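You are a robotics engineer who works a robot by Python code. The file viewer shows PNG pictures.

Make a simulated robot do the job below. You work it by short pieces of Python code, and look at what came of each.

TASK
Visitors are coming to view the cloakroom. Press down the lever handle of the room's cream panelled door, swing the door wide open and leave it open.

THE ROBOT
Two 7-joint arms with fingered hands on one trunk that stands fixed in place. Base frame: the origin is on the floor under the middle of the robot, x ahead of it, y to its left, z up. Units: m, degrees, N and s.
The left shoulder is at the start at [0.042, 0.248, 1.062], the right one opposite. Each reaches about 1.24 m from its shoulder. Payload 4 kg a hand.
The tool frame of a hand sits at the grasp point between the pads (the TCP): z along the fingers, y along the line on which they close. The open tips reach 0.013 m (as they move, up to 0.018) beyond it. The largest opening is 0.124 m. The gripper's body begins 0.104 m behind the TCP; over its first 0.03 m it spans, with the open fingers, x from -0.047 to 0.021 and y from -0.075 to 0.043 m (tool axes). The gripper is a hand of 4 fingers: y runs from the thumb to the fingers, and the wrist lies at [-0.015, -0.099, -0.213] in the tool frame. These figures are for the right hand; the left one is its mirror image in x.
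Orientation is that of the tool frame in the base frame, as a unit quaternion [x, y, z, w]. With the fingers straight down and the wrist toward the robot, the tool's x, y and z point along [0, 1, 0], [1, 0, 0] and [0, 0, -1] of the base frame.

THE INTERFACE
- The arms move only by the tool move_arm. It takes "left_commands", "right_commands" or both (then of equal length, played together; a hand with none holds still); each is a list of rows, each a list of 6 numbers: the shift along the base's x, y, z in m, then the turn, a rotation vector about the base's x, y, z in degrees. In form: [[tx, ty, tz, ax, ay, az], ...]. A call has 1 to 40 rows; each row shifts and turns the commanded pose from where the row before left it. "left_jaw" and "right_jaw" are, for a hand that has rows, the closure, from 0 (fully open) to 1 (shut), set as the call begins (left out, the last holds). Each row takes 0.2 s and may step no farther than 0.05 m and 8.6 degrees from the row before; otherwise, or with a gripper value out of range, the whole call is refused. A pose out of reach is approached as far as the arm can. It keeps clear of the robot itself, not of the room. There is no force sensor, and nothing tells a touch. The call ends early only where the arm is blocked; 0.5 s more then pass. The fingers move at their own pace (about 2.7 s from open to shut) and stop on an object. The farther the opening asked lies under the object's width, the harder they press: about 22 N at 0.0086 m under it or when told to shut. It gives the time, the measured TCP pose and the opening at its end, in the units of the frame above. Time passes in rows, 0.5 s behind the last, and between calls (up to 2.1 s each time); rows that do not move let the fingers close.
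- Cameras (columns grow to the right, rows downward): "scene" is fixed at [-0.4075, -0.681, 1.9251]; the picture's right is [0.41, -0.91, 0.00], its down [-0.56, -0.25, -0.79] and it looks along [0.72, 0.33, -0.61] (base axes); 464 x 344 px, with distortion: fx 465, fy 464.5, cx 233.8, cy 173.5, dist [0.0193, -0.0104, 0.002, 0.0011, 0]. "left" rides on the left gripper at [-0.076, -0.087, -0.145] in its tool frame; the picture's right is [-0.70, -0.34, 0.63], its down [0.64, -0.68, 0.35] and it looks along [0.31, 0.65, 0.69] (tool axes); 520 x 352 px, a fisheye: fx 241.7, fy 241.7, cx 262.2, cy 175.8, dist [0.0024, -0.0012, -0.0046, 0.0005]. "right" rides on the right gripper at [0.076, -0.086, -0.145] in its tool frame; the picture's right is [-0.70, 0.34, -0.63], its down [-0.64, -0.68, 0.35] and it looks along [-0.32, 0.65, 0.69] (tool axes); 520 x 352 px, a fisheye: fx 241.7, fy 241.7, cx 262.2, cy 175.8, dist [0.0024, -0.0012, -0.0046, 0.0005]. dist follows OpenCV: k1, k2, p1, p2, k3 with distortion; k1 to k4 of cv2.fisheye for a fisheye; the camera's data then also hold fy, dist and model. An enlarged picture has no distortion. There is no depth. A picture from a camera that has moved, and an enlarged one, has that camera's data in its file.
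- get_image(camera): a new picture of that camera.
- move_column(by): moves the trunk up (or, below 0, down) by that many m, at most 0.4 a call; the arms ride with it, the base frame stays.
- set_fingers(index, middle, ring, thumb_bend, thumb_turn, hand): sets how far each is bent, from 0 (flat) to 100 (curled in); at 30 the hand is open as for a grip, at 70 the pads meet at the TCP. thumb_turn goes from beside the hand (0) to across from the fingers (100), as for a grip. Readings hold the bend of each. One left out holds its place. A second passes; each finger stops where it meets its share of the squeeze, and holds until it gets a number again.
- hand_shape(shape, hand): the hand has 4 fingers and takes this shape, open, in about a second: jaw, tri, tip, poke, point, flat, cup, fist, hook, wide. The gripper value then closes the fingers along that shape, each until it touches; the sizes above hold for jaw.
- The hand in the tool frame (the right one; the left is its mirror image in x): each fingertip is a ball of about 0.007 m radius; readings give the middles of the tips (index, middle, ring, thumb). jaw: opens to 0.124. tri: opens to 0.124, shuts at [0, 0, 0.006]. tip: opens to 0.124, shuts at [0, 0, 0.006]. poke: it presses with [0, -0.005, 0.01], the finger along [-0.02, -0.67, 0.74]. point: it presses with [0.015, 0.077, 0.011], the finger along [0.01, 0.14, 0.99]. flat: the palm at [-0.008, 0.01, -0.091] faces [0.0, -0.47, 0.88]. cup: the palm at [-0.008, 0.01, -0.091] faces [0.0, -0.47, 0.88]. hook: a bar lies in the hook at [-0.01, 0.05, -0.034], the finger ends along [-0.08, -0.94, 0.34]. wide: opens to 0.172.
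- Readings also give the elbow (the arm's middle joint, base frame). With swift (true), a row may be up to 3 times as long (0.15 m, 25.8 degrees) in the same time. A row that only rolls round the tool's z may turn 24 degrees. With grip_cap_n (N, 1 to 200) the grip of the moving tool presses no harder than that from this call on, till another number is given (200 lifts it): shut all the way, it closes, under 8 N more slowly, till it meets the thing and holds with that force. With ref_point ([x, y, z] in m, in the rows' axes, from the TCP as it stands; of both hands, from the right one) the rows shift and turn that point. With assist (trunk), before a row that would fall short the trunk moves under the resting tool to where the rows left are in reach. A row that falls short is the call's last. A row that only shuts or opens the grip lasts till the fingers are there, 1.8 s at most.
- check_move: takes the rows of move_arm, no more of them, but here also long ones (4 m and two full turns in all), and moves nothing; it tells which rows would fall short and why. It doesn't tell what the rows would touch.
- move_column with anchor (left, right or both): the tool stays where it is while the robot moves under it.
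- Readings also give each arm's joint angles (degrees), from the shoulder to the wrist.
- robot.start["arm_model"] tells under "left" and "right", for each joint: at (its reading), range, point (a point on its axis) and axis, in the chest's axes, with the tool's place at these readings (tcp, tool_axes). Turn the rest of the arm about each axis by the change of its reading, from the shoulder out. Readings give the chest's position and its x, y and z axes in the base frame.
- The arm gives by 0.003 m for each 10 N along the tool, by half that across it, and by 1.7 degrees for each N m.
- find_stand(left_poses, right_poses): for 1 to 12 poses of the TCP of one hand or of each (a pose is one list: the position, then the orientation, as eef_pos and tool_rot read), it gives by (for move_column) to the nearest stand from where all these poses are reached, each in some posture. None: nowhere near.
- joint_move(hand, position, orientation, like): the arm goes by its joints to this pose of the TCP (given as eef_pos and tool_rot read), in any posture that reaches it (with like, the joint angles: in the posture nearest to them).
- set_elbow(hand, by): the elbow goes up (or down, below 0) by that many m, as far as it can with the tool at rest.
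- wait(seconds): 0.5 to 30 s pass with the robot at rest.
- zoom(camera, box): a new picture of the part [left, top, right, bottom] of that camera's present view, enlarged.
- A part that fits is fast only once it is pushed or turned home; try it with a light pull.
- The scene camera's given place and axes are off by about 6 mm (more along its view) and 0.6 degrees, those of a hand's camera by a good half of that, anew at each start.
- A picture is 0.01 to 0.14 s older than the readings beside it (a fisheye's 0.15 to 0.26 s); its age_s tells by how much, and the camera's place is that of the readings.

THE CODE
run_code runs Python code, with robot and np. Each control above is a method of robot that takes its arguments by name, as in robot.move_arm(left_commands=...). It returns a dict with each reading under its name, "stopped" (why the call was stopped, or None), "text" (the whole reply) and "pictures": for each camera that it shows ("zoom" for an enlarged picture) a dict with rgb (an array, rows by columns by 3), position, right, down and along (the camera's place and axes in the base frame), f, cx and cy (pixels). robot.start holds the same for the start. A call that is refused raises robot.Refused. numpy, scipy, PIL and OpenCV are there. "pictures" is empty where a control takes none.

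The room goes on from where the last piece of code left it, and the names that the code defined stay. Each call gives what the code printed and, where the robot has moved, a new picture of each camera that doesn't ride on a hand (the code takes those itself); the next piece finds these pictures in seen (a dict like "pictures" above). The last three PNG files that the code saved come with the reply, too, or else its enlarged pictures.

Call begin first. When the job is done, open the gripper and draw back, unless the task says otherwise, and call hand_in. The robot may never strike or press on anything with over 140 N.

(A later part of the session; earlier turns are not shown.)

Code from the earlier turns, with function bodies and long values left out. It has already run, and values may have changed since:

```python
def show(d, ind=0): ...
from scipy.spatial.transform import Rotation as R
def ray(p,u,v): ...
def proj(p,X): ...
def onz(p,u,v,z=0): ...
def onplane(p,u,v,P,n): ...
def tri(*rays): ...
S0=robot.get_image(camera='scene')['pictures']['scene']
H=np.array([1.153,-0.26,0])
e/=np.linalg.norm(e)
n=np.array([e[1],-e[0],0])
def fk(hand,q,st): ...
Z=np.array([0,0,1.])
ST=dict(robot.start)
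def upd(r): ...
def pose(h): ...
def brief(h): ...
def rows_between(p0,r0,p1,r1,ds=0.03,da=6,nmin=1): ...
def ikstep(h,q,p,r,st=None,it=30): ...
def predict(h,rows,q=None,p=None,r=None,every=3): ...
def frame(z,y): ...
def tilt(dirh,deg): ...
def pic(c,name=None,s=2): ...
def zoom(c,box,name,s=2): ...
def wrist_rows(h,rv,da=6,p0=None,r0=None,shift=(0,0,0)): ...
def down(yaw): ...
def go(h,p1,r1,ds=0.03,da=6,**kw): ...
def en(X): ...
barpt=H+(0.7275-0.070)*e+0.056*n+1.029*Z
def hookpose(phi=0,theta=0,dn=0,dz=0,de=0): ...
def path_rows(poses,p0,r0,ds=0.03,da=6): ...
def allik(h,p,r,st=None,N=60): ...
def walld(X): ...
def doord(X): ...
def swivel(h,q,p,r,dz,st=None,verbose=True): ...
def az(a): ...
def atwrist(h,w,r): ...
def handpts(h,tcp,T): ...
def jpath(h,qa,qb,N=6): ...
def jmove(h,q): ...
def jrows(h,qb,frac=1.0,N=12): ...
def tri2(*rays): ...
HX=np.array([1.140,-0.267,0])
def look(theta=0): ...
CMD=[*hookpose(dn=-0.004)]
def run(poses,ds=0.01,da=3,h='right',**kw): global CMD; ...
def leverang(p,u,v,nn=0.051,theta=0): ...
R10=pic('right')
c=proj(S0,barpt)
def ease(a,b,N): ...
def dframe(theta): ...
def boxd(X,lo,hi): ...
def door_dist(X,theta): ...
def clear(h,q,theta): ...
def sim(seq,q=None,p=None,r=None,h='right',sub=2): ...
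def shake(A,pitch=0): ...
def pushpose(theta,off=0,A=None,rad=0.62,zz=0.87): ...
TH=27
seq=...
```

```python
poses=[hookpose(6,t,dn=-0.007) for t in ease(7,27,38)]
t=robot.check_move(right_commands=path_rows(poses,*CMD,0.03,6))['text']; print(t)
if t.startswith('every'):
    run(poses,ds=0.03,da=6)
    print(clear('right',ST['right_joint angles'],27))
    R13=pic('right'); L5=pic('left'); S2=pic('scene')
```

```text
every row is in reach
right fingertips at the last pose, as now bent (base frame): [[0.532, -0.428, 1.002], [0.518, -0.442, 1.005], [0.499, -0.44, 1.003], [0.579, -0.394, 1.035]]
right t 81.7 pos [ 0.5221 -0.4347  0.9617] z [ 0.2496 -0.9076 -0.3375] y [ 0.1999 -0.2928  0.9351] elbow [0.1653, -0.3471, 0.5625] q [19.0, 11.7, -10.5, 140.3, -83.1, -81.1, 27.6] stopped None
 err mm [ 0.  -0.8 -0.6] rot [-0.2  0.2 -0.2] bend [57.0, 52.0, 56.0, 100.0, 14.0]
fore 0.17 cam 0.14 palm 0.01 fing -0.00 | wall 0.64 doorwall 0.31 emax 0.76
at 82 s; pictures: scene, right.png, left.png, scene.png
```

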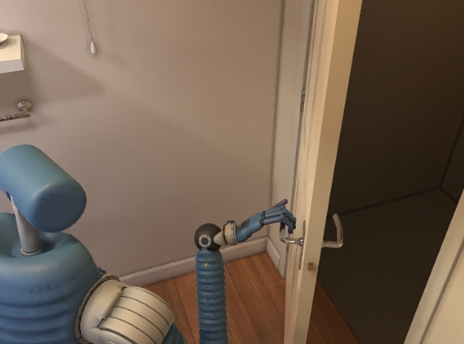

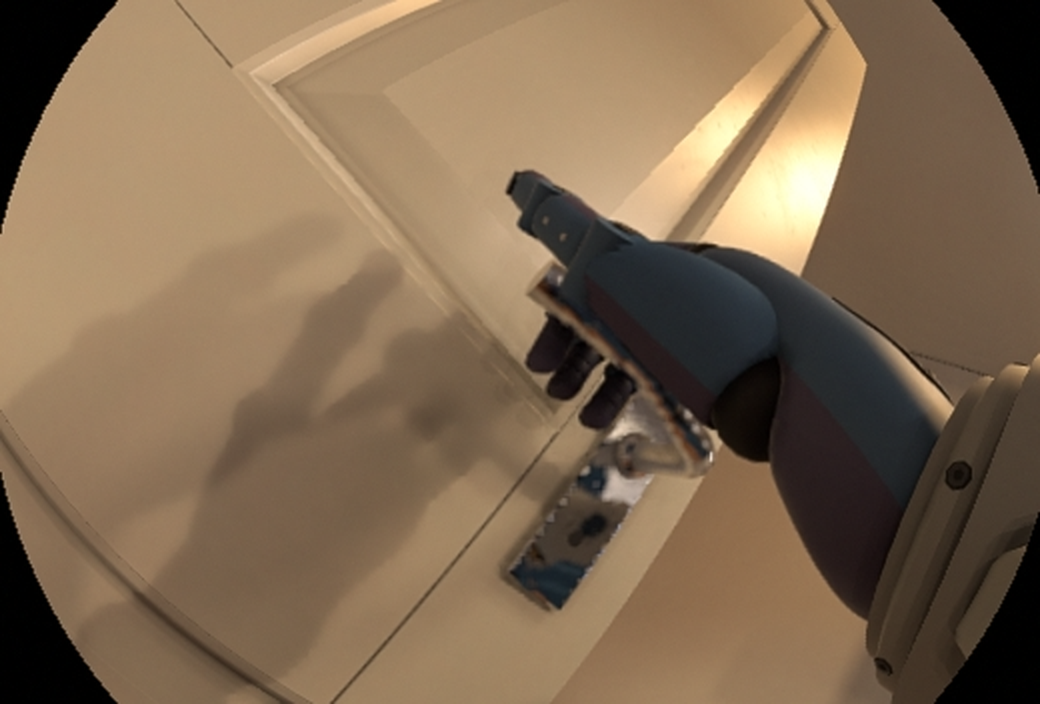

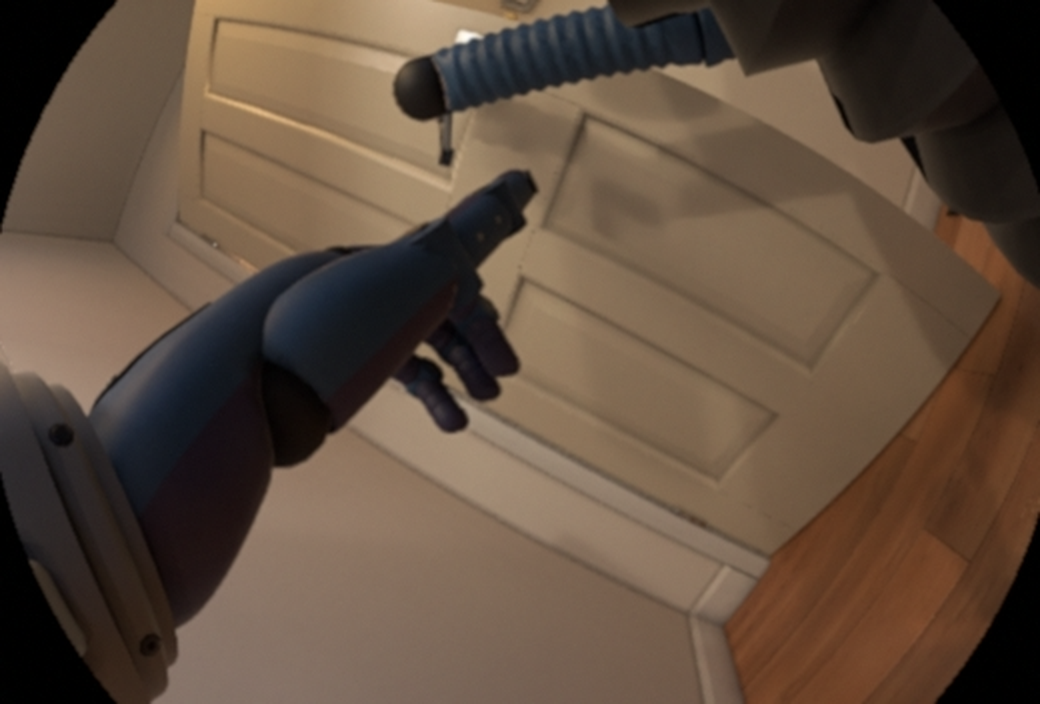

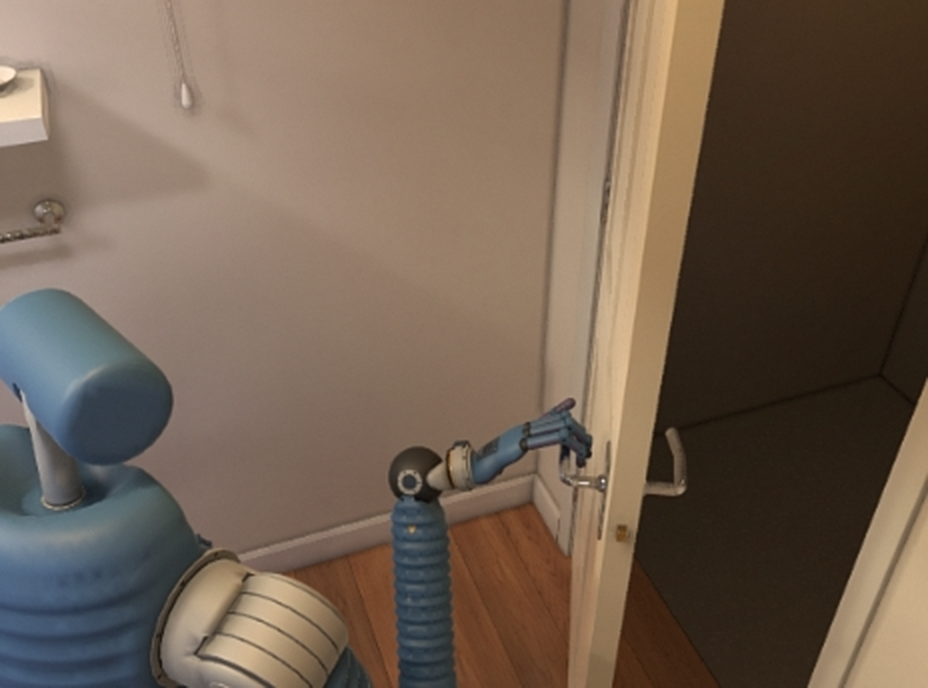

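```python
def doorang_floor(p,u,v):
    X=onz(p,u,v,0.008); d=X-HX; return 224.8-np.degrees(np.arctan2(d[1],d[0]))%360, np.hypot(d[0],d[1])
print(doorang_floor(L5,1000/2,297/2))
run([hookpose(3,27,dn=-0.012),hookpose(0,27,dn=-0.014,dz=0.004),hookpose(0,27,dn=-0.014,dz=0.046)],ds=0.005,da=1.5)
za_=zoom('scene',[255,180,355,280],'z1')
run([hookpose(0,27,dn=0.06,dz=0.046)],ds=0.012)
upd(robot.wait(seconds=3))
zb_=zoom('scene',[255,180,355,280],'z2')
```

```text
(np.float64(26.64994533788891), np.float64(0.7726813407271078))
right t 85.0 pos [ 0.5305 -0.4387  1.0153] z [ 0.288  -0.8948 -0.3412] y [ 0.1046 -0.3248  0.94  ] elbow [0.2323, -0.3526, 0.5881] q [26.4, 12.2, -10.2, 140.6, -81.1, -83.2, 26.3] stopped None
 err mm [ 0.6  0.  -1.1] rot [-0. -0.  0.] bend [57.0, 52.0, 56.0, 100.0, 14.0]
right t 86.8 pos [ 0.5069 -0.3683  1.0172] z [ 0.288  -0.8948 -0.3412] y [ 0.1046 -0.3248  0.94  ] elbow [0.2513, -0.35, 0.5949] q [29.1, 12.6, -22.3, 142.0, -89.3, -91.5, 23.3] stopped None
 err mm [-0.4 -0.   0.8] rot [-0. -0.  0.] bend [57.0, 52.0, 56.0, 100.0, 14.0]
at 90 s; pictures: scene, z1.png, z2.png
```

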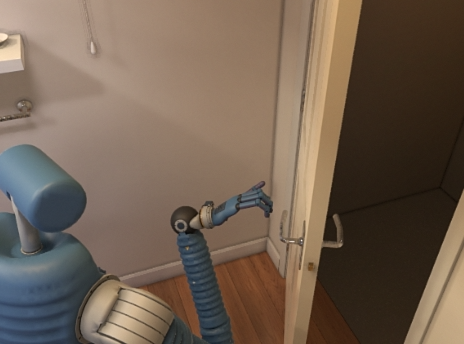

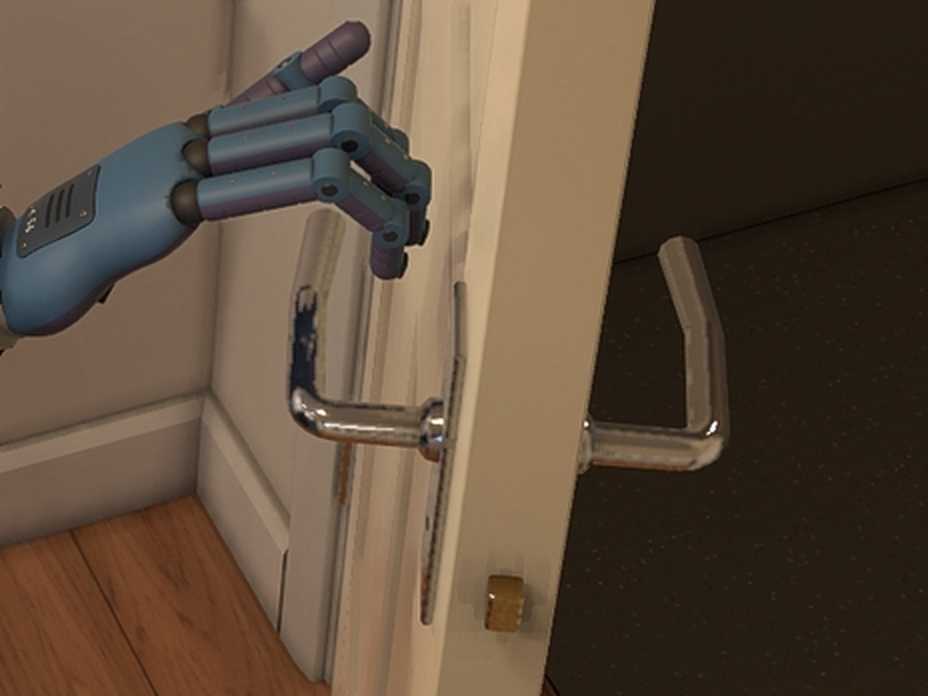

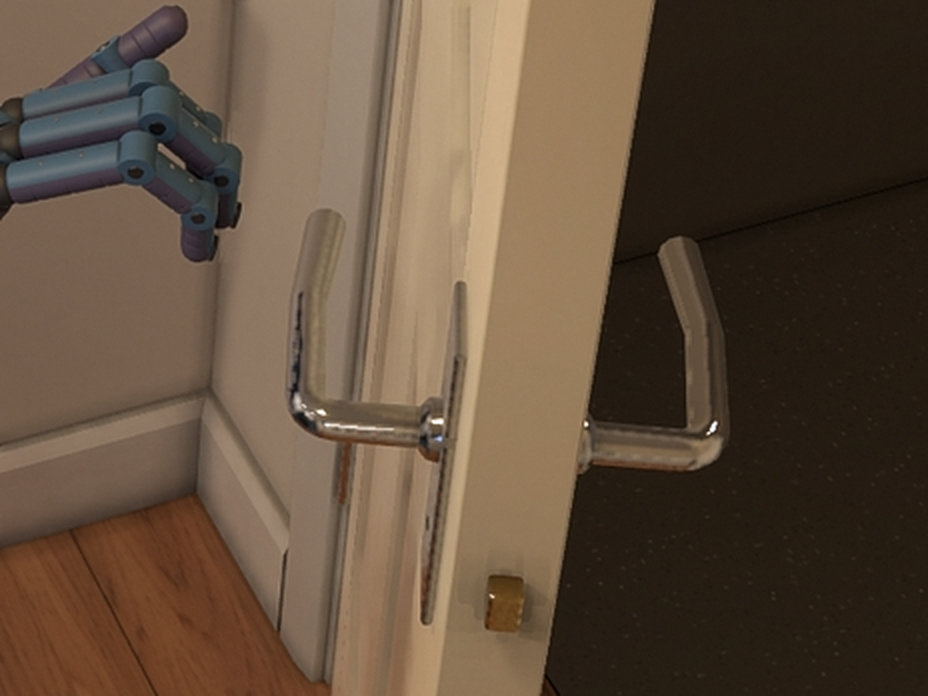

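```python
TH=26.7
U2=atwrist('right',[0.37,-0.17,0.83],tilt(az(-72),72))
U3=atwrist('right',[0.25,-0.29,0.70],down(-80))
U4=atwrist('right',[0.20,-0.60,0.78],down(-80))
q,p,r=sim([('U2',U2,TH),('U3',U3,TH),('U4',U4,TH)],sub=3)
rows=path_rows([U2,U3,U4],*CMD,0.04,7); t=robot.check_move(right_commands=rows)['text']; print(len(rows),t)
if t.startswith('every'):
    run([U2],ds=0.02,da=4); print(clear('right',ST['right_joint angles'],TH))
```

```text
U2 [  19.    7.  -21.  143.  -86. -100.   30.] el [ 0.17 -0.3   0.56] wr [ 0.4  -0.14  0.95] e0.000 fore 0.25 cam 0.23 palm 0.08 fing 0.04 | wall 0.60 doorwall 0.37 emax 0.73
U2 [   8.    2.  -17.  142.  -76. -105.   41.] el [ 0.07 -0.25  0.54] wr [ 0.38 -0.15  0.89] e0.000 fore 0.26 cam 0.27 palm 0.15 fing 0.10 | wall 0.62 doorwall 0.38 emax 0.77
U2 [  -1.   -2.  -11.  140.  -61. -105.   50.] el [-0.01 -0.22  0.54] wr [ 0.37 -0.17  0.83] e0.000 fore 0.27 cam 0.28 palm 0.14 fing 0.10 | wall 0.63 doorwall 0.39 emax 0.80
U3 [ -10.   -2.   -5.  142.  -52. -102.   57.] el [-0.09 -0.22  0.56] wr [ 0.33 -0.21  0.79] e0.000 fore 0.26 cam 0.26 palm 0.13 fing 0.09 | wall 0.69 doorwall 0.40 emax 0.86
U3 [-18.  -3.   2. 141. -43. -97.  62.] el [-0.16 -0.22  0.58] wr [ 0.29 -0.25  0.75] e0.000 fore 0.24 cam 0.24 palm 0.12 fing 0.08 | wall 0.75 doorwall 0.42 emax 0.91
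U3 [-25.  -3.   8. 139. -33. -92.  66.] el [-0.22 -0.22  0.61] wr [ 0.25 -0.29  0.7 ] e0.000 fore 0.22 cam 0.22 palm 0.12 fing 0.08 | wall 0.80 doorwall 0.43 emax 0.94
U4 [-25.   3.  23. 140. -18. -92.  62.] el [-0.22 -0.29  0.61] wr [ 0.23 -0.4   0.73] e0.000 fore 0.15 cam 0.12 palm 0.10 fing 0.06 | wall 0.89 doorwall 0.37 emax 1.00
U4 [-26.   9.  34. 137.  -6. -91.  58.] el [-0.22 -0.35  0.62] wr [ 0.22 -0.49  0.75] e0.000 fore 0.13 cam 0.08 palm 0.13 fing 0.12 | wall 0.97 doorwall 0.31 emax 1.04
U4 [-26.  16.  46. 131.   6. -89.  53.] el [-0.22 -0.41  0.64] wr [ 0.2  -0.6   0.78] e0.000 fore 0.17 cam 0.11 palm 0.18 fing 0.22 | wall 1.06 doorwall 0.25 emax 1.08
25 every row is in reach
right fingertips at the last pose, as now bent (base frame): [[0.246, -0.73, 0.584], [0.228, -0.737, 0.576], [0.21, -0.734, 0.582], [0.3, -0.751, 0.613]]
right t 94.0 pos [ 0.432  -0.3178  0.6567] z [ 0.0945 -0.2929 -0.9515] y [ 0.2949 -0.9046  0.3078] elbow [-0.0082, -0.2548, 0.5437] q [-0.7, 1.6, -12.7, 140.6, -59.9, -108.4, 52.4] stopped None
 err mm [-1.7 -0.3 -1.3] rot [0.1 0.1 0. ] bend [57.0, 52.0, 56.0, 100.0, 14.0]
fore 0.28 cam 0.29 palm 0.15 fing 0.11 | wall 0.63 doorwall 0.40 emax 0.82
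at 94 s; pictures: scene
```

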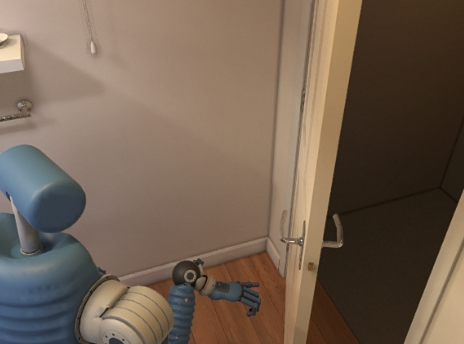

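```python
U3=atwrist('right',[0.235,-0.29,0.69],down(-85))
U4=atwrist('right',[0.19,-0.60,0.76],down(-85))
rows=path_rows([U3,U4],*CMD,0.02,4); t=robot.check_move(right_commands=rows)['text']; print(len(rows),t)
if t.startswith('every'):
    run([U3],ds=0.02,da=4); print(clear('right',ST['right_joint angles'],TH))
    if ST['stopped'] is None:
        run([U4],ds=0.02,da=4); print(clear('right',ST['right_joint angles'],TH))
R14=pic('right'); L6=pic('left')
```

```text
31 every row is in reach
right fingertips at the last pose, as now bent (base frame): [[0.226, -0.733, 0.563], [0.207, -0.739, 0.555], [0.189, -0.735, 0.561], [0.278, -0.759, 0.592]]
right t 97.5 pos [ 0.2581 -0.3853  0.4752] z [ 0.0023 -0.0059 -1.    ] y [ 0.0879 -0.9961  0.0061] elbow [-0.2382, -0.3386, 0.6319] q [-28.6, 10.4, 1.1, 139.0, -28.8, -100.2, 84.9] stopped None
 err mm [-0.5  2.  -1.8] rot [-0.3 -0.1  0. ] bend [57.0, 52.0, 56.0, 100.0, 14.0]
fore 0.24 cam 0.22 palm 0.15 fing 0.09 | wall 0.82 doorwall 0.45 emax 1.05
right t 102.0 pos [ 0.2142 -0.6947  0.546 ] z [-0.002  -0.0001 -1.    ] y [ 0.0879 -0.9961 -0.0001] elbow [-0.277, -0.4844, 0.7178] q [-37.3, 24.0, 41.1, 130.8, 8.5, -87.1, 72.2] stopped None
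 err mm [ 0.6  2.6 -1. ] rot [-0.   0.1  0. ] bend [57.0, 52.0, 56.0, 100.0, 14.0]
fore 0.18 cam 0.12 palm 0.19 fing 0.23 | wall 1.07 doorwall 0.26 emax 1.17
at 102 s; pictures: scene, right.png, left.png
```

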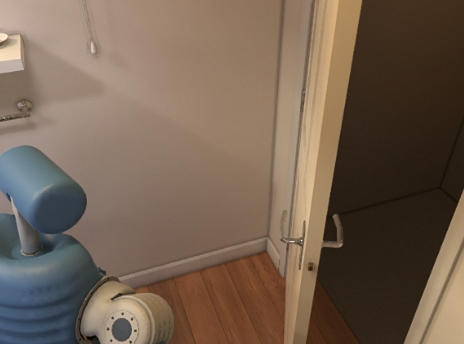

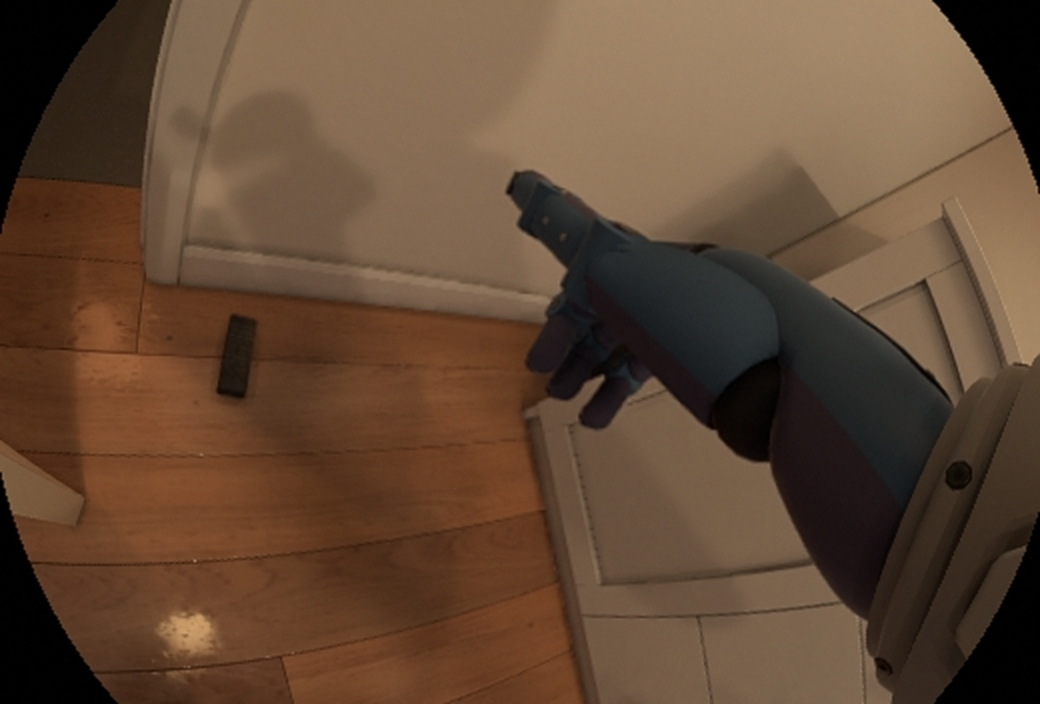

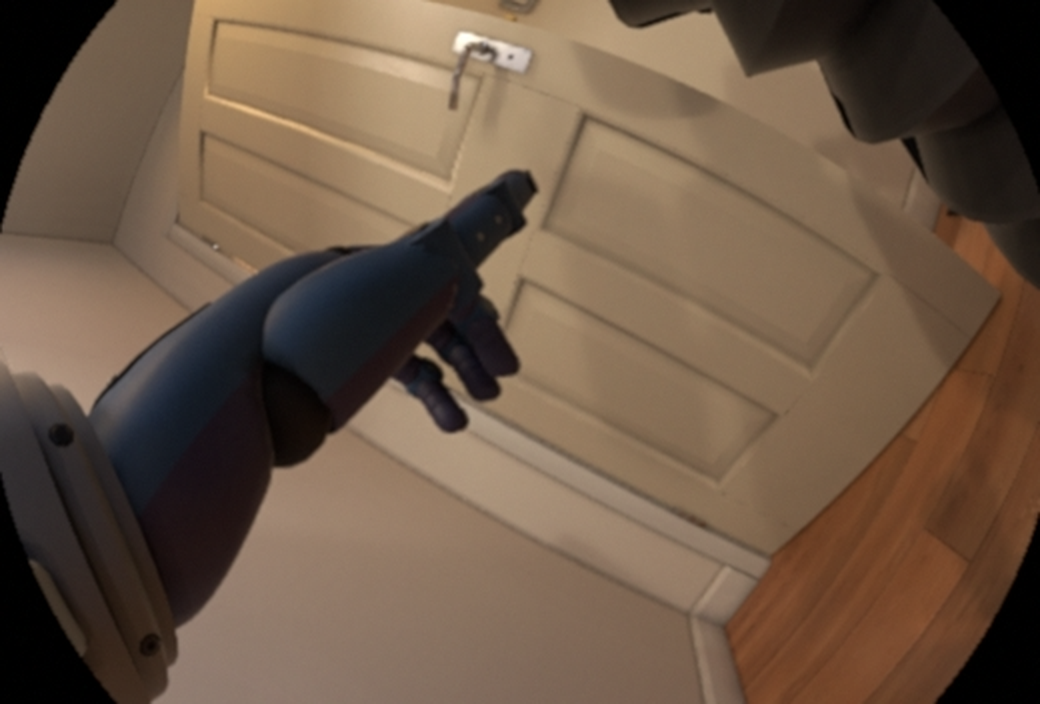

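```python
upd(robot.hand_shape(shape='poke',hand='right')); upd(robot.wait(seconds=1.0)); print(ST['right_fingertips'],ST['right_bend'])
PK=np.array([0,-0.005,0.010])
def pushpose(theta,off=0,A=None,rad=0.60,zz=0.895,pitch=0):
    ee,nn=dframe(theta)
    if A is None: A=np.interp(theta,[27,50,90],[78,58,25])
    r=shake(A,pitch)
    return HX+rad*ee-(0.045+0.002+off)*nn+zz*Z-r.apply(PK), r
U5=atwrist('right',[0.20,-0.70,0.86],frame(az(25)*0.75-Z*0.66,az(-65)))
U6=atwrist('right',[0.30,-0.73,0.89],shake(58,-5))
U7=pushpose(TH,0.04)
seq=[('U5',U5,TH),('U6',U6,TH),('U7',U7,TH),('T',pushpose(TH),TH)]+[('P%d'%t,pushpose(t),t) for t in [35,45]]+[('P%d'%t,pushpose(t,rad=0.46),t) for t in [45,55,65,75,85,92]]
q,p,r=sim(seq)
rows=path_rows([s[1] for s in seq],*CMD,0.1,20); print(len(rows),robot.check_move(right_commands=rows)['text'])
```

```text
[[0.0037, -0.0189, -0.0034], [-0.0087, -0.0083, -0.0575], [-0.0243, -0.0111, -0.0666], [0.0147, 0.0211, -0.0473]] [76.0, 93.0, 95.0, 40.0, 92.0]
U5 [-34.  25.  51. 131.  29. -71.  68.] el [-0.26 -0.49  0.71] wr [ 0.18 -0.64  0.83] e0.000 fore 0.20 cam 0.12 palm 0.19 fing 0.17 | wall 1.08 doorwall 0.20 emax 1.16
U5 [-27.  27.  56. 126.  51. -56.  61.] el [-0.21 -0.51  0.69] wr [ 0.2  -0.7   0.86] e0.000 fore 0.21 cam 0.13 palm 0.19 fing 0.15 | wall 1.07 doorwall 0.14 emax 1.14
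U6 [-24.  31.  56. 123.  76. -52.  52.] el [-0.18 -0.54  0.69] wr [ 0.23 -0.72  0.88] e0.000 fore 0.20 cam 0.13 palm 0.14 fing 0.10 | wall 0.99 doorwall 0.14 emax 1.14
U6 [-12.  34.  50. 118. 101. -53.  42.] el [-0.09 -0.56  0.66] wr [ 0.3  -0.73  0.89] e0.000 fore 0.16 cam 0.11 palm 0.10 fing 0.05 | wall 0.91 doorwall 0.13 emax 1.09
U7 [ -4.  37.  42. 112. 107. -56.  37.] el [-0.02 -0.58  0.67] wr [ 0.38 -0.74  0.89] e0.000 fore 0.13 cam 0.09 palm 0.10 fing 0.04 | wall 0.85 doorwall 0.11 emax 1.06
U7 [  5.  40.  32. 105. 113. -61.  33.] el [ 0.05 -0.6   0.68] wr [ 0.46 -0.73  0.88] e0.000 fore 0.11 cam 0.06 palm 0.10 fing 0.03 | wall 0.79 doorwall 0.10 emax 1.02
T [  4.  39.  32. 107. 112. -60.  34.] el [ 0.04 -0.59  0.67] wr [ 0.45 -0.72  0.88] e0.000 fore 0.09 cam 0.04 palm 0.08 fing 0.01 | wall 0.78 doorwall 0.12 emax 1.03
T [  3.  39.  32. 110. 111. -58.  36.] el [ 0.03 -0.59  0.67] wr [ 0.45 -0.7   0.88] e0.000 fore 0.08 cam 0.03 palm 0.06 fing -0.01 | wall 0.78 doorwall 0.13 emax 1.03
P35 [ -0.  37.  32. 116. 107. -53.  39.] el [ 0.01 -0.57  0.66] wr [ 0.43 -0.66  0.88] e0.000 fore 0.15 cam 0.07 palm 0.11 fing 0.05 | wall 0.76 doorwall 0.16 emax 1.04
P35 [ -5.  35.  31. 124.  98. -46.  47.] el [-0.03 -0.56  0.65] wr [ 0.4  -0.6   0.88] e0.000 fore 0.10 cam 0.03 palm 0.06 fing -0.01 | wall 0.74 doorwall 0.21 emax 1.05
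P45 [ -7.  33.  27. 132.  85. -40.  57.] el [-0.05 -0.55  0.64] wr [ 0.37 -0.53  0.88] e0.000 fore 0.15 cam 0.08 palm 0.11 fing 0.05 | wall 0.71 doorwall 0.26 emax 1.05
P45 [ -7.  29.  23. 138.  67. -39.  69.] el [-0.05 -0.51  0.62] wr [ 0.35 -0.47  0.88] e0.000 fore 0.10 cam 0.03 palm 0.06 fing -0.01 | wall 0.68 doorwall 0.30 emax 1.03
P45 [  2.  30.  17. 131.  64. -39.  71.] el [ 0.02 -0.51  0.61] wr [ 0.42 -0.47  0.88] e0.000 fore 0.10 cam 0.03 palm 0.06 fing -0.01 | wall 0.63 doorwall 0.25 emax 0.98
P45 [ 11.  30.  11. 124.  62. -39.  70.] el [ 0.09 -0.51  0.62] wr [ 0.49 -0.47  0.88] e0.000 fore 0.10 cam 0.03 palm 0.06 fing -0.01 | wall 0.58 doorwall 0.20 emax 0.93
P55 [ 12.  25.  10. 127.  51. -42.  76.] el [ 0.1  -0.47  0.59] wr [ 0.48 -0.42  0.88] e0.000 fore 0.15 cam 0.08 palm 0.11 fing 0.04 | wall 0.56 doorwall 0.22 emax 0.90
P55 [ 13.  15.   7. 131.  35. -46.  80.] el [ 0.11 -0.39  0.57] wr [ 0.47 -0.36  0.88] e0.000 fore 0.11 cam 0.03 palm 0.06 fing -0.01 | wall 0.53 doorwall 0.26 emax 0.83
P65 [ 13.   9.   4. 132.  25. -48.  82.] el [ 0.12 -0.33  0.55] wr [ 0.47 -0.31  0.88] e0.000 fore 0.15 cam 0.08 palm 0.11 fing 0.04 | wall 0.50 doorwall 0.28 emax 0.79
P65 [ 14.  -0.   0. 133.  12. -49.  82.] el [ 0.12 -0.24  0.55] wr [ 0.47 -0.25  0.88] e0.000 fore 0.11 cam 0.03 palm 0.06 fing -0.01 | wall 0.46 doorwall 0.32 emax 0.72
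P75 [ 14.  -6.  -2. 132.   3. -48.  82.] el [ 0.12 -0.19  0.55] wr [ 0.47 -0.2   0.88] e0.000 fore 0.16 cam 0.09 palm 0.11 fing 0.04 | wall 0.44 doorwall 0.33 emax 0.68
P75 [ 14. -16.  -6. 129. -10. -45.  82.] el [ 0.12 -0.1   0.57] wr [ 0.48 -0.14  0.88] e0.000 fore 0.11 cam 0.04 palm 0.06 fing -0.01 | wall 0.39 doorwall 0.36 emax 0.62
P85 [ 14. -22.  -7. 127. -18. -42.  83.] el [ 0.12 -0.05  0.59] wr [ 0.5  -0.1   0.88] e0.000 fore 0.16 cam 0.09 palm 0.11 fing 0.04 | wall 0.36 doorwall 0.37 emax 0.58
P85 [ 16. -23. -13. 121. -36. -41.  97.] el [ 0.13 -0.04  0.59] wr [ 0.52 -0.03  0.88] e0.000 fore 0.12 cam 0.04 palm 0.06 fing -0.01 | wall 0.32 doorwall 0.39 emax 0.57
P92 [ 18. -23. -16. 116. -47. -42. 107.] el [ 0.15 -0.03  0.6 ] wr [0.54 0.01 0.88] e0.000 fore 0.14 cam 0.06 palm 0.08 fing 0.01 | wall 0.28 doorwall 0.40 emax 0.55
P92 [ 20. -23. -17. 114. -52. -43. 112.] el [ 0.16 -0.03  0.6 ] wr [0.55 0.03 0.88] e0.000 fore 0.12 cam 0.04 palm 0.06 fing -0.01 | wall 0.26 doorwall 0.40 emax 0.54
19 every row is in reach
right fingertips at the last pose, as now bent (base frame): [[0.776, 0.047, 0.897], [0.732, 0.014, 0.885], [0.721, 0.013, 0.87], [0.752, -0.008, 0.909]]
at 105 s; pictures: scene
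```

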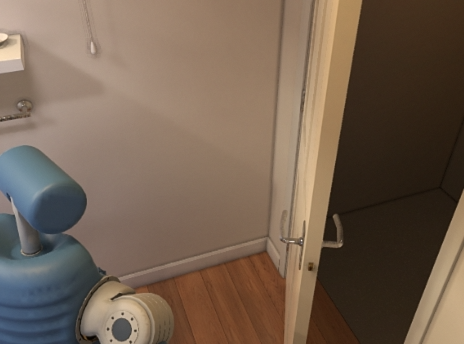

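```python
pic('right','z1')
upd(robot.hand_shape(shape='jaw',hand='right')); upd(robot.wait(seconds=1.5)); print(ST['right_fingertips'],ST['right_bend'])
upd(robot.hand_shape(shape='poke',hand='right')); upd(robot.wait(seconds=2.0)); print(ST['right_fingertips'],ST['right_bend'])
_=pic('right','z2')
```

```text
[[0.007, 0.0682, 0.005], [-0.0095, 0.0697, 0.0049], [-0.026, 0.0711, -0.0002], [0.0001, -0.0689, 0.0011]] [30.0, 30.0, 30.0, 30.0, 98.0]
[[-0.0001, -0.0003, 0.0057], [-0.0096, -0.0084, -0.0563], [-0.0245, -0.011, -0.0667], [0.008, 0.0046, -0.0471]] [71.0, 93.0, 95.0, 40.0, 100.0]
at 111 s; pictures: scene, z1.png, z2.png
```

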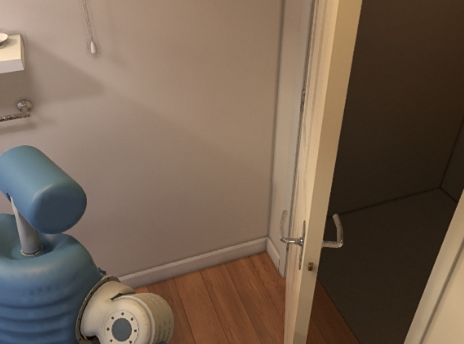

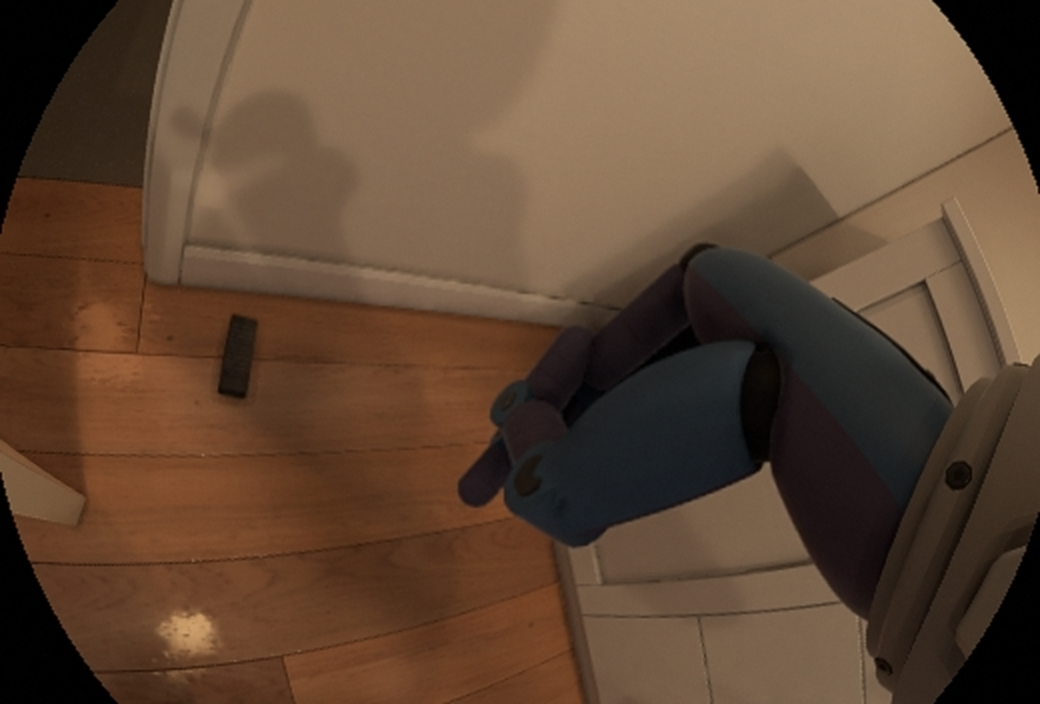

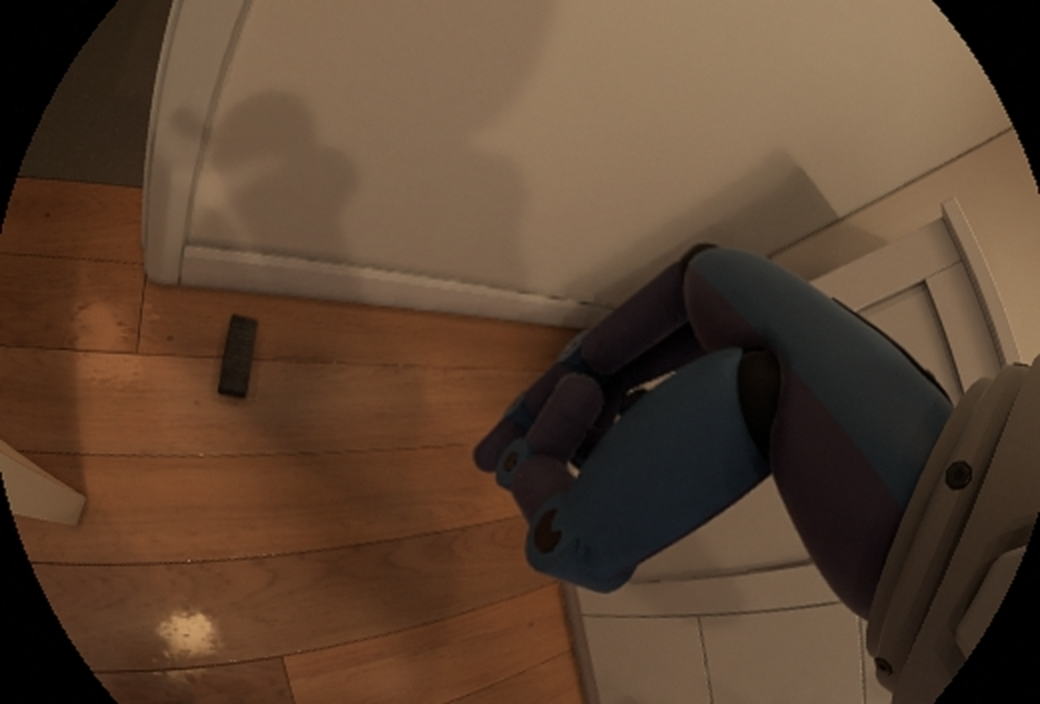

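```python
def pushpose(theta,off=0,A=None,rad=0.59,zz=0.868,pitch=0):
    ee,nn=dframe(theta)
    if A is None: A=134.8-theta-25
    r=shake(A,pitch)
    return HX+rad*ee-(0.045+0.001+off)*nn+zz*Z-r.apply(PK), r
U5=atwrist('right',[0.20,-0.69,0.84],frame(az(25)*0.75-Z*0.66,az(-65)))
U6=atwrist('right',[0.30,-0.73,0.86],shake(60,-5))
U7=pushpose(TH,0.03)
q,p,r=sim([('U5',U5,TH),('U6',U6,TH),('U7',U7,TH),('T',pushpose(TH),TH)],sub=3)
for U in [U5,U6]:
    run([U],ds=0.02,da=4); print(clear('right',ST['right_joint angles'],TH))
    if ST['stopped']: break
R15=pic('right')
```

```text
U5 [-35.  24.  48. 131.  22. -75.  69.] el [-0.26 -0.48  0.71] wr [ 0.18 -0.63  0.81] e0.000 fore 0.19 cam 0.12 palm 0.19 fing 0.19 | wall 1.07 doorwall 0.22 emax 1.16
U5 [-32.  24.  52. 130.  34. -66.  66.] el [-0.25 -0.49  0.7 ] wr [ 0.18 -0.65  0.83] e0.000 fore 0.20 cam 0.12 palm 0.19 fing 0.16 | wall 1.08 doorwall 0.19 emax 1.15
U5 [-28.  26.  54. 126.  49. -54.  61.] el [-0.22 -0.5   0.69] wr [ 0.2  -0.69  0.84] e0.000 fore 0.20 cam 0.13 palm 0.18 fing 0.14 | wall 1.06 doorwall 0.15 emax 1.14
U6 [-28.  30.  54. 124.  68. -49.  54.] el [-0.2  -0.53  0.7 ] wr [ 0.21 -0.71  0.85] e0.000 fore 0.20 cam 0.13 palm 0.15 fing 0.10 | wall 1.01 doorwall 0.14 emax 1.15
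U6 [-22.  32.  52. 120.  91. -49.  43.] el [-0.16 -0.55  0.69] wr [ 0.25 -0.72  0.86] e0.000 fore 0.18 cam 0.12 palm 0.12 fing 0.07 | wall 0.95 doorwall 0.14 emax 1.13
U6 [-14.  33.  48. 117. 105. -52.  36.] el [-0.1  -0.55  0.66] wr [ 0.3  -0.73  0.86] e0.000 fore 0.16 cam 0.11 palm 0.10 fing 0.05 | wall 0.91 doorwall 0.14 emax 1.10
U7 [ -9.  36.  43. 113. 108. -55.  34.] el [-0.06 -0.57  0.67] wr [ 0.35 -0.73  0.86] e0.000 fore 0.14 cam 0.10 palm 0.10 fing 0.04 | wall 0.87 doorwall 0.13 emax 1.08
U7 [ -0.  39.  35. 106. 114. -60.  30.] el [ 0.01 -0.59  0.67] wr [ 0.43 -0.74  0.86] e0.000 fore 0.11 cam 0.08 palm 0.09 fing 0.03 | wall 0.82 doorwall 0.11 emax 1.05
U7 [  6.  41.  28. 101. 117. -63.  28.] el [ 0.05 -0.6   0.68] wr [ 0.48 -0.73  0.85] e0.000 fore 0.10 cam 0.07 palm 0.09 fing 0.02 | wall 0.77 doorwall 0.10 emax 1.02
T [  6.  40.  28. 102. 117. -63.  28.] el [ 0.05 -0.6   0.68] wr [ 0.48 -0.72  0.85] e0.000 fore 0.09 cam 0.06 palm 0.08 fing 0.01 | wall 0.77 doorwall 0.11 emax 1.02
T [  5.  40.  28. 104. 117. -62.  29.] el [ 0.05 -0.59  0.67] wr [ 0.48 -0.71  0.85] e0.000 fore 0.09 cam 0.06 palm 0.07 fing 0.00 | wall 0.76 doorwall 0.12 emax 1.02
T [  5.  40.  28. 105. 116. -61.  29.] el [ 0.04 -0.59  0.67] wr [ 0.47 -0.7   0.85] e0.000 fore 0.08 cam 0.05 palm 0.06 fing -0.01 | wall 0.76 doorwall 0.13 emax 1.02
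right t 114.1 pos [ 0.3964 -0.7071  0.7093] z [ 0.6778  0.3153 -0.6642] y [ 0.4204 -0.9073 -0.0018] elbow [-0.2169, -0.5007, 0.6875] q [-28.4, 26.1, 54.1, 126.5, 48.4, -53.7, 61.7] stopped None
 err mm [ 0.7  0.9 -1.2] rot [-0.   0.3 -0.1] bend [71.0, 93.0, 95.0, 40.0, 100.0]
fore 0.20 cam 0.12 palm 0.17 fing 0.14 | wall 1.06 doorwall 0.15 emax 1.14
right t 117.1 pos [ 0.4943 -0.5958  0.8545] z [ 0.5006  0.8612 -0.0881] y [ 0.8647 -0.5023  0.0031] elbow [-0.1025, -0.5539, 0.6619] q [-14.1, 32.7, 48.5, 117.5, 104.4, -52.2, 36.3] stopped None
 err mm [ 1.8 -1.2 -1.9] rot [-0.1 -0.1 -0.2] bend [71.0, 93.0, 95.0, 40.0, 100.0]
fore 0.16 cam 0.11 palm 0.10 fing 0.04 | wall 0.91 doorwall 0.14 emax 1.10
at 117 s; pictures: scene, right.png
```

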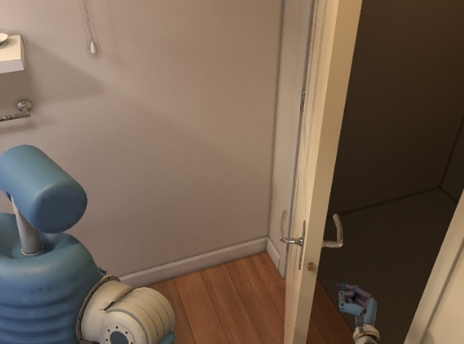

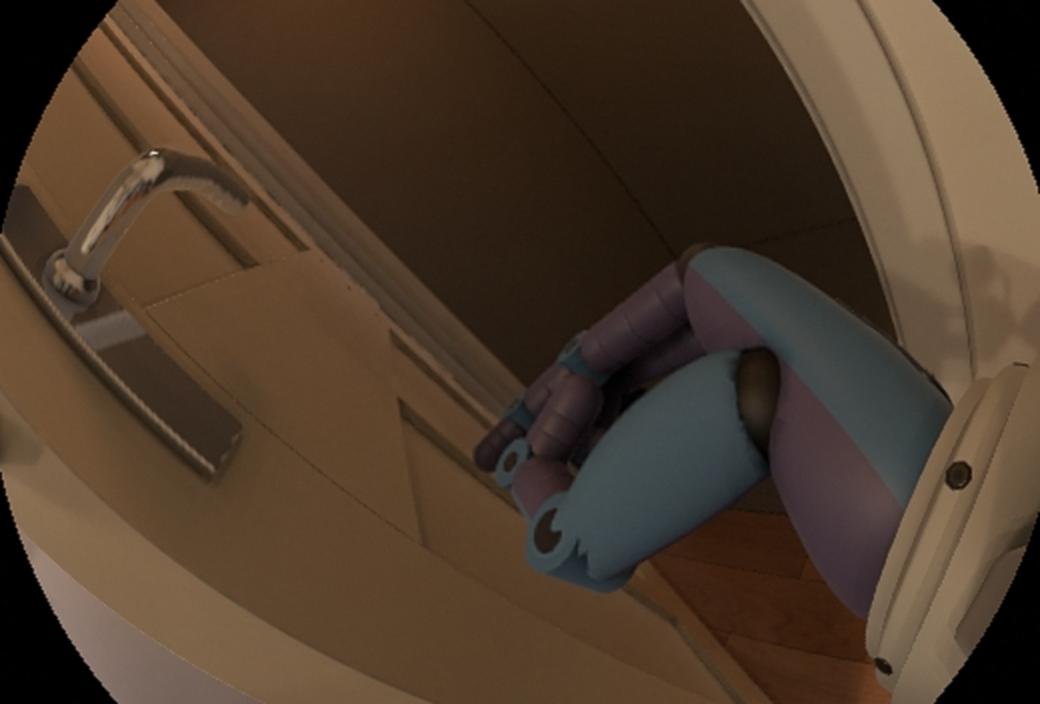

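```python
pl,rl=pose('left'); tips=pl+rl.apply(np.array(ST['left_fingertips'])); print('left tips from hinge',np.linalg.norm((tips-HX)[:,:2],axis=1))
run([U7],ds=0.015,da=3); print(clear('right',ST['right_joint angles'],TH))
run([pushpose(TH,0.004)],ds=0.006)
R16=pic('right','z1')
poses=[pushpose(t) for t in ease(TH-0.4,45,40)]
t=robot.check_move(right_commands=path_rows(poses,*CMD,0.03,6))['text']; print(t)
if t.startswith('every'):
    run(poses,ds=0.03,da=6); print(clear('right',ST['right_joint angles'],45))
R17=pic('right'); L7=pic('left')
```

```text
left tips from hinge [0.9034 0.8882 0.8898 0.9362]
right t 119.9 pos [ 0.6075 -0.5322  0.8645] z [ 0.1218  0.9926 -0.002 ] y [ 0.9926 -0.1218  0.0001] elbow [0.0566, -0.597, 0.6756] q [6.2, 40.2, 28.8, 102.2, 116.6, -63.5, 28.4] stopped None
 err mm [ 0.9  0.8 -3.5] rot [-0.1  0.  -0.1] bend [71.0, 93.0, 95.0, 40.0, 100.0]
fore 0.10 cam 0.06 palm 0.09 fing 0.02 | wall 0.77 doorwall 0.11 emax 1.02
right t 121.4 pos [ 0.5987 -0.5093  0.8647] z [ 0.1238  0.9923 -0.0019] y [ 0.9923 -0.1238  0.0021] elbow [0.0435, -0.5899, 0.6697] q [4.7, 39.1, 28.7, 105.7, 115.3, -61.8, 29.9] stopped None
 err mm [ 0.2 -1.  -3.3] rot [-0.1 -0.1 -0.2] bend [71.0, 93.0, 95.0, 40.0, 100.0]
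every row is in reach
right fingertips at the last pose, as now bent (base frame): [[0.552, -0.318, 0.867], [0.519, -0.37, 0.858], [0.512, -0.378, 0.843], [0.535, -0.367, 0.874]]
right t 129.5 pos [ 0.5498 -0.3229  0.8664] z [ 0.4255  0.9049 -0.0054] y [ 0.905  -0.4255  0.0033] elbow [-0.0525, -0.5161, 0.621] q [-7.5, 29.5, 21.0, 135.5, 72.4, -36.8, 62.4] stopped None
 err mm [-0.3 -0.8 -1.6] rot [-0.4 -0.   0. ] bend [71.0, 93.0, 95.0, 40.0, 100.0]
fore 0.11 cam 0.05 palm 0.06 fing -0.01 | wall 0.68 doorwall 0.30 emax 1.03
at 130 s; pictures: scene, z1.png, right.png, left.png
```

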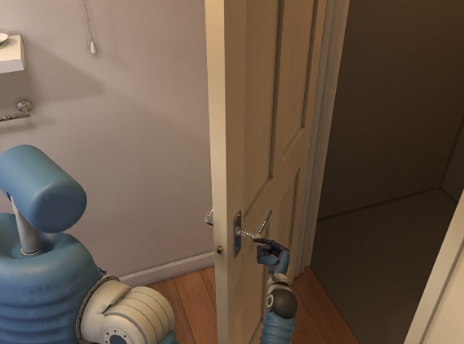

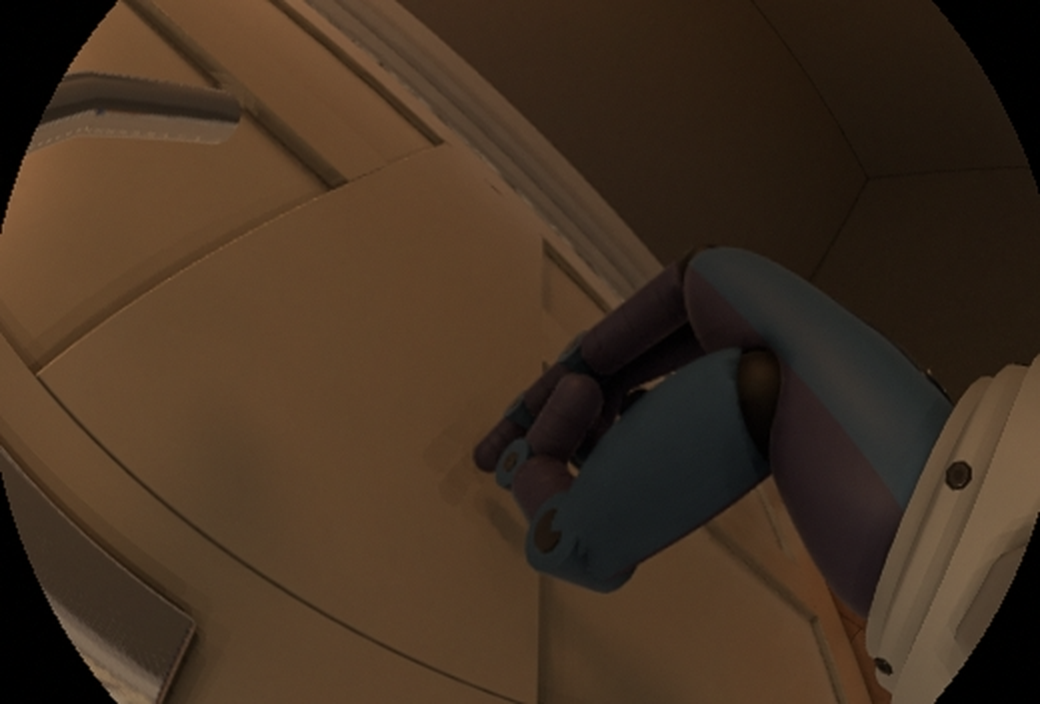

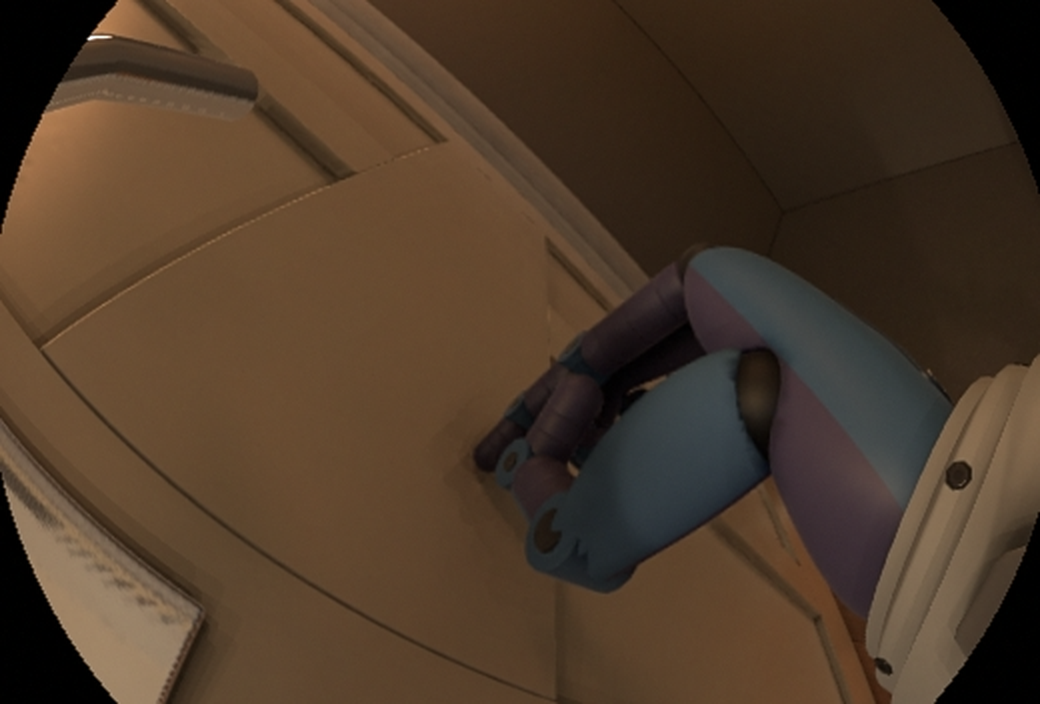

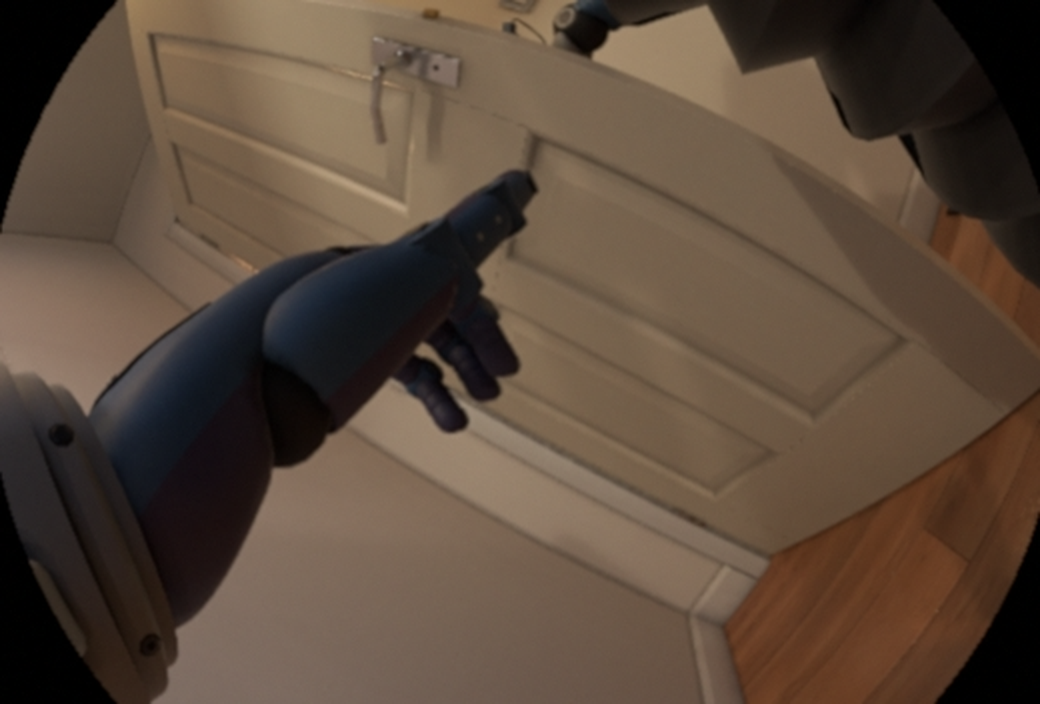

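```python
run([pushpose(45,0.02),pushpose(45,0.02,rad=0.50),pushpose(45,0.02,rad=0.45,zz=0.91),pushpose(45,0.004,rad=0.45,zz=0.91)],ds=0.01)
pp=lambda t,off=0: pushpose(t,off,rad=0.45,zz=0.91)
poses=[pp(t) for t in ease(44.5,68,40)]
t=robot.check_move(right_commands=path_rows(poses,*CMD,0.03,6))['text']; print(t)
if t.startswith('every'):
    run(poses,ds=0.03,da=6); print(clear('right',ST['right_joint angles'],68))
R18=pic('right'); L8=pic('left')
```

```text
right t 134.2 pos [ 0.6916 -0.3265  0.9094] z [ 0.4266  0.9044 -0.0047] y [ 0.9045 -0.4266  0.0021] elbow [0.1141, -0.537, 0.632] q [13.4, 32.7, 10.5, 122.5, 65.8, -39.9, 69.3] stopped None
 err mm [ 1.5  0.1 -0.6] rot [-0.3  0.  -0.1] bend [71.0, 93.0, 95.0, 40.0, 100.0]
every row is in reach
right fingertips at the last pose, as now bent (base frame): [[0.708, -0.139, 0.909], [0.657, -0.174, 0.9], [0.647, -0.179, 0.885], [0.672, -0.177, 0.916]]
right t 143.2 pos [ 0.7041 -0.1417  0.9089] z [ 0.7441  0.668  -0.0092] y [ 0.668  -0.7441 -0.0035] elbow [0.1625, -0.359, 0.5654] q [18.3, 13.0, -12.3, 133.0, -6.7, -51.6, 108.7] stopped None
 err mm [-0.1  0.7 -1.1] rot [-0.2  0.5  0.1] bend [71.0, 93.0, 95.0, 40.0, 100.0]
fore 0.09 cam 0.02 palm 0.06 fing -0.01 | wall 0.44 doorwall 0.33 emax 0.77
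at 143 s; pictures: scene, right.png, left.png
```

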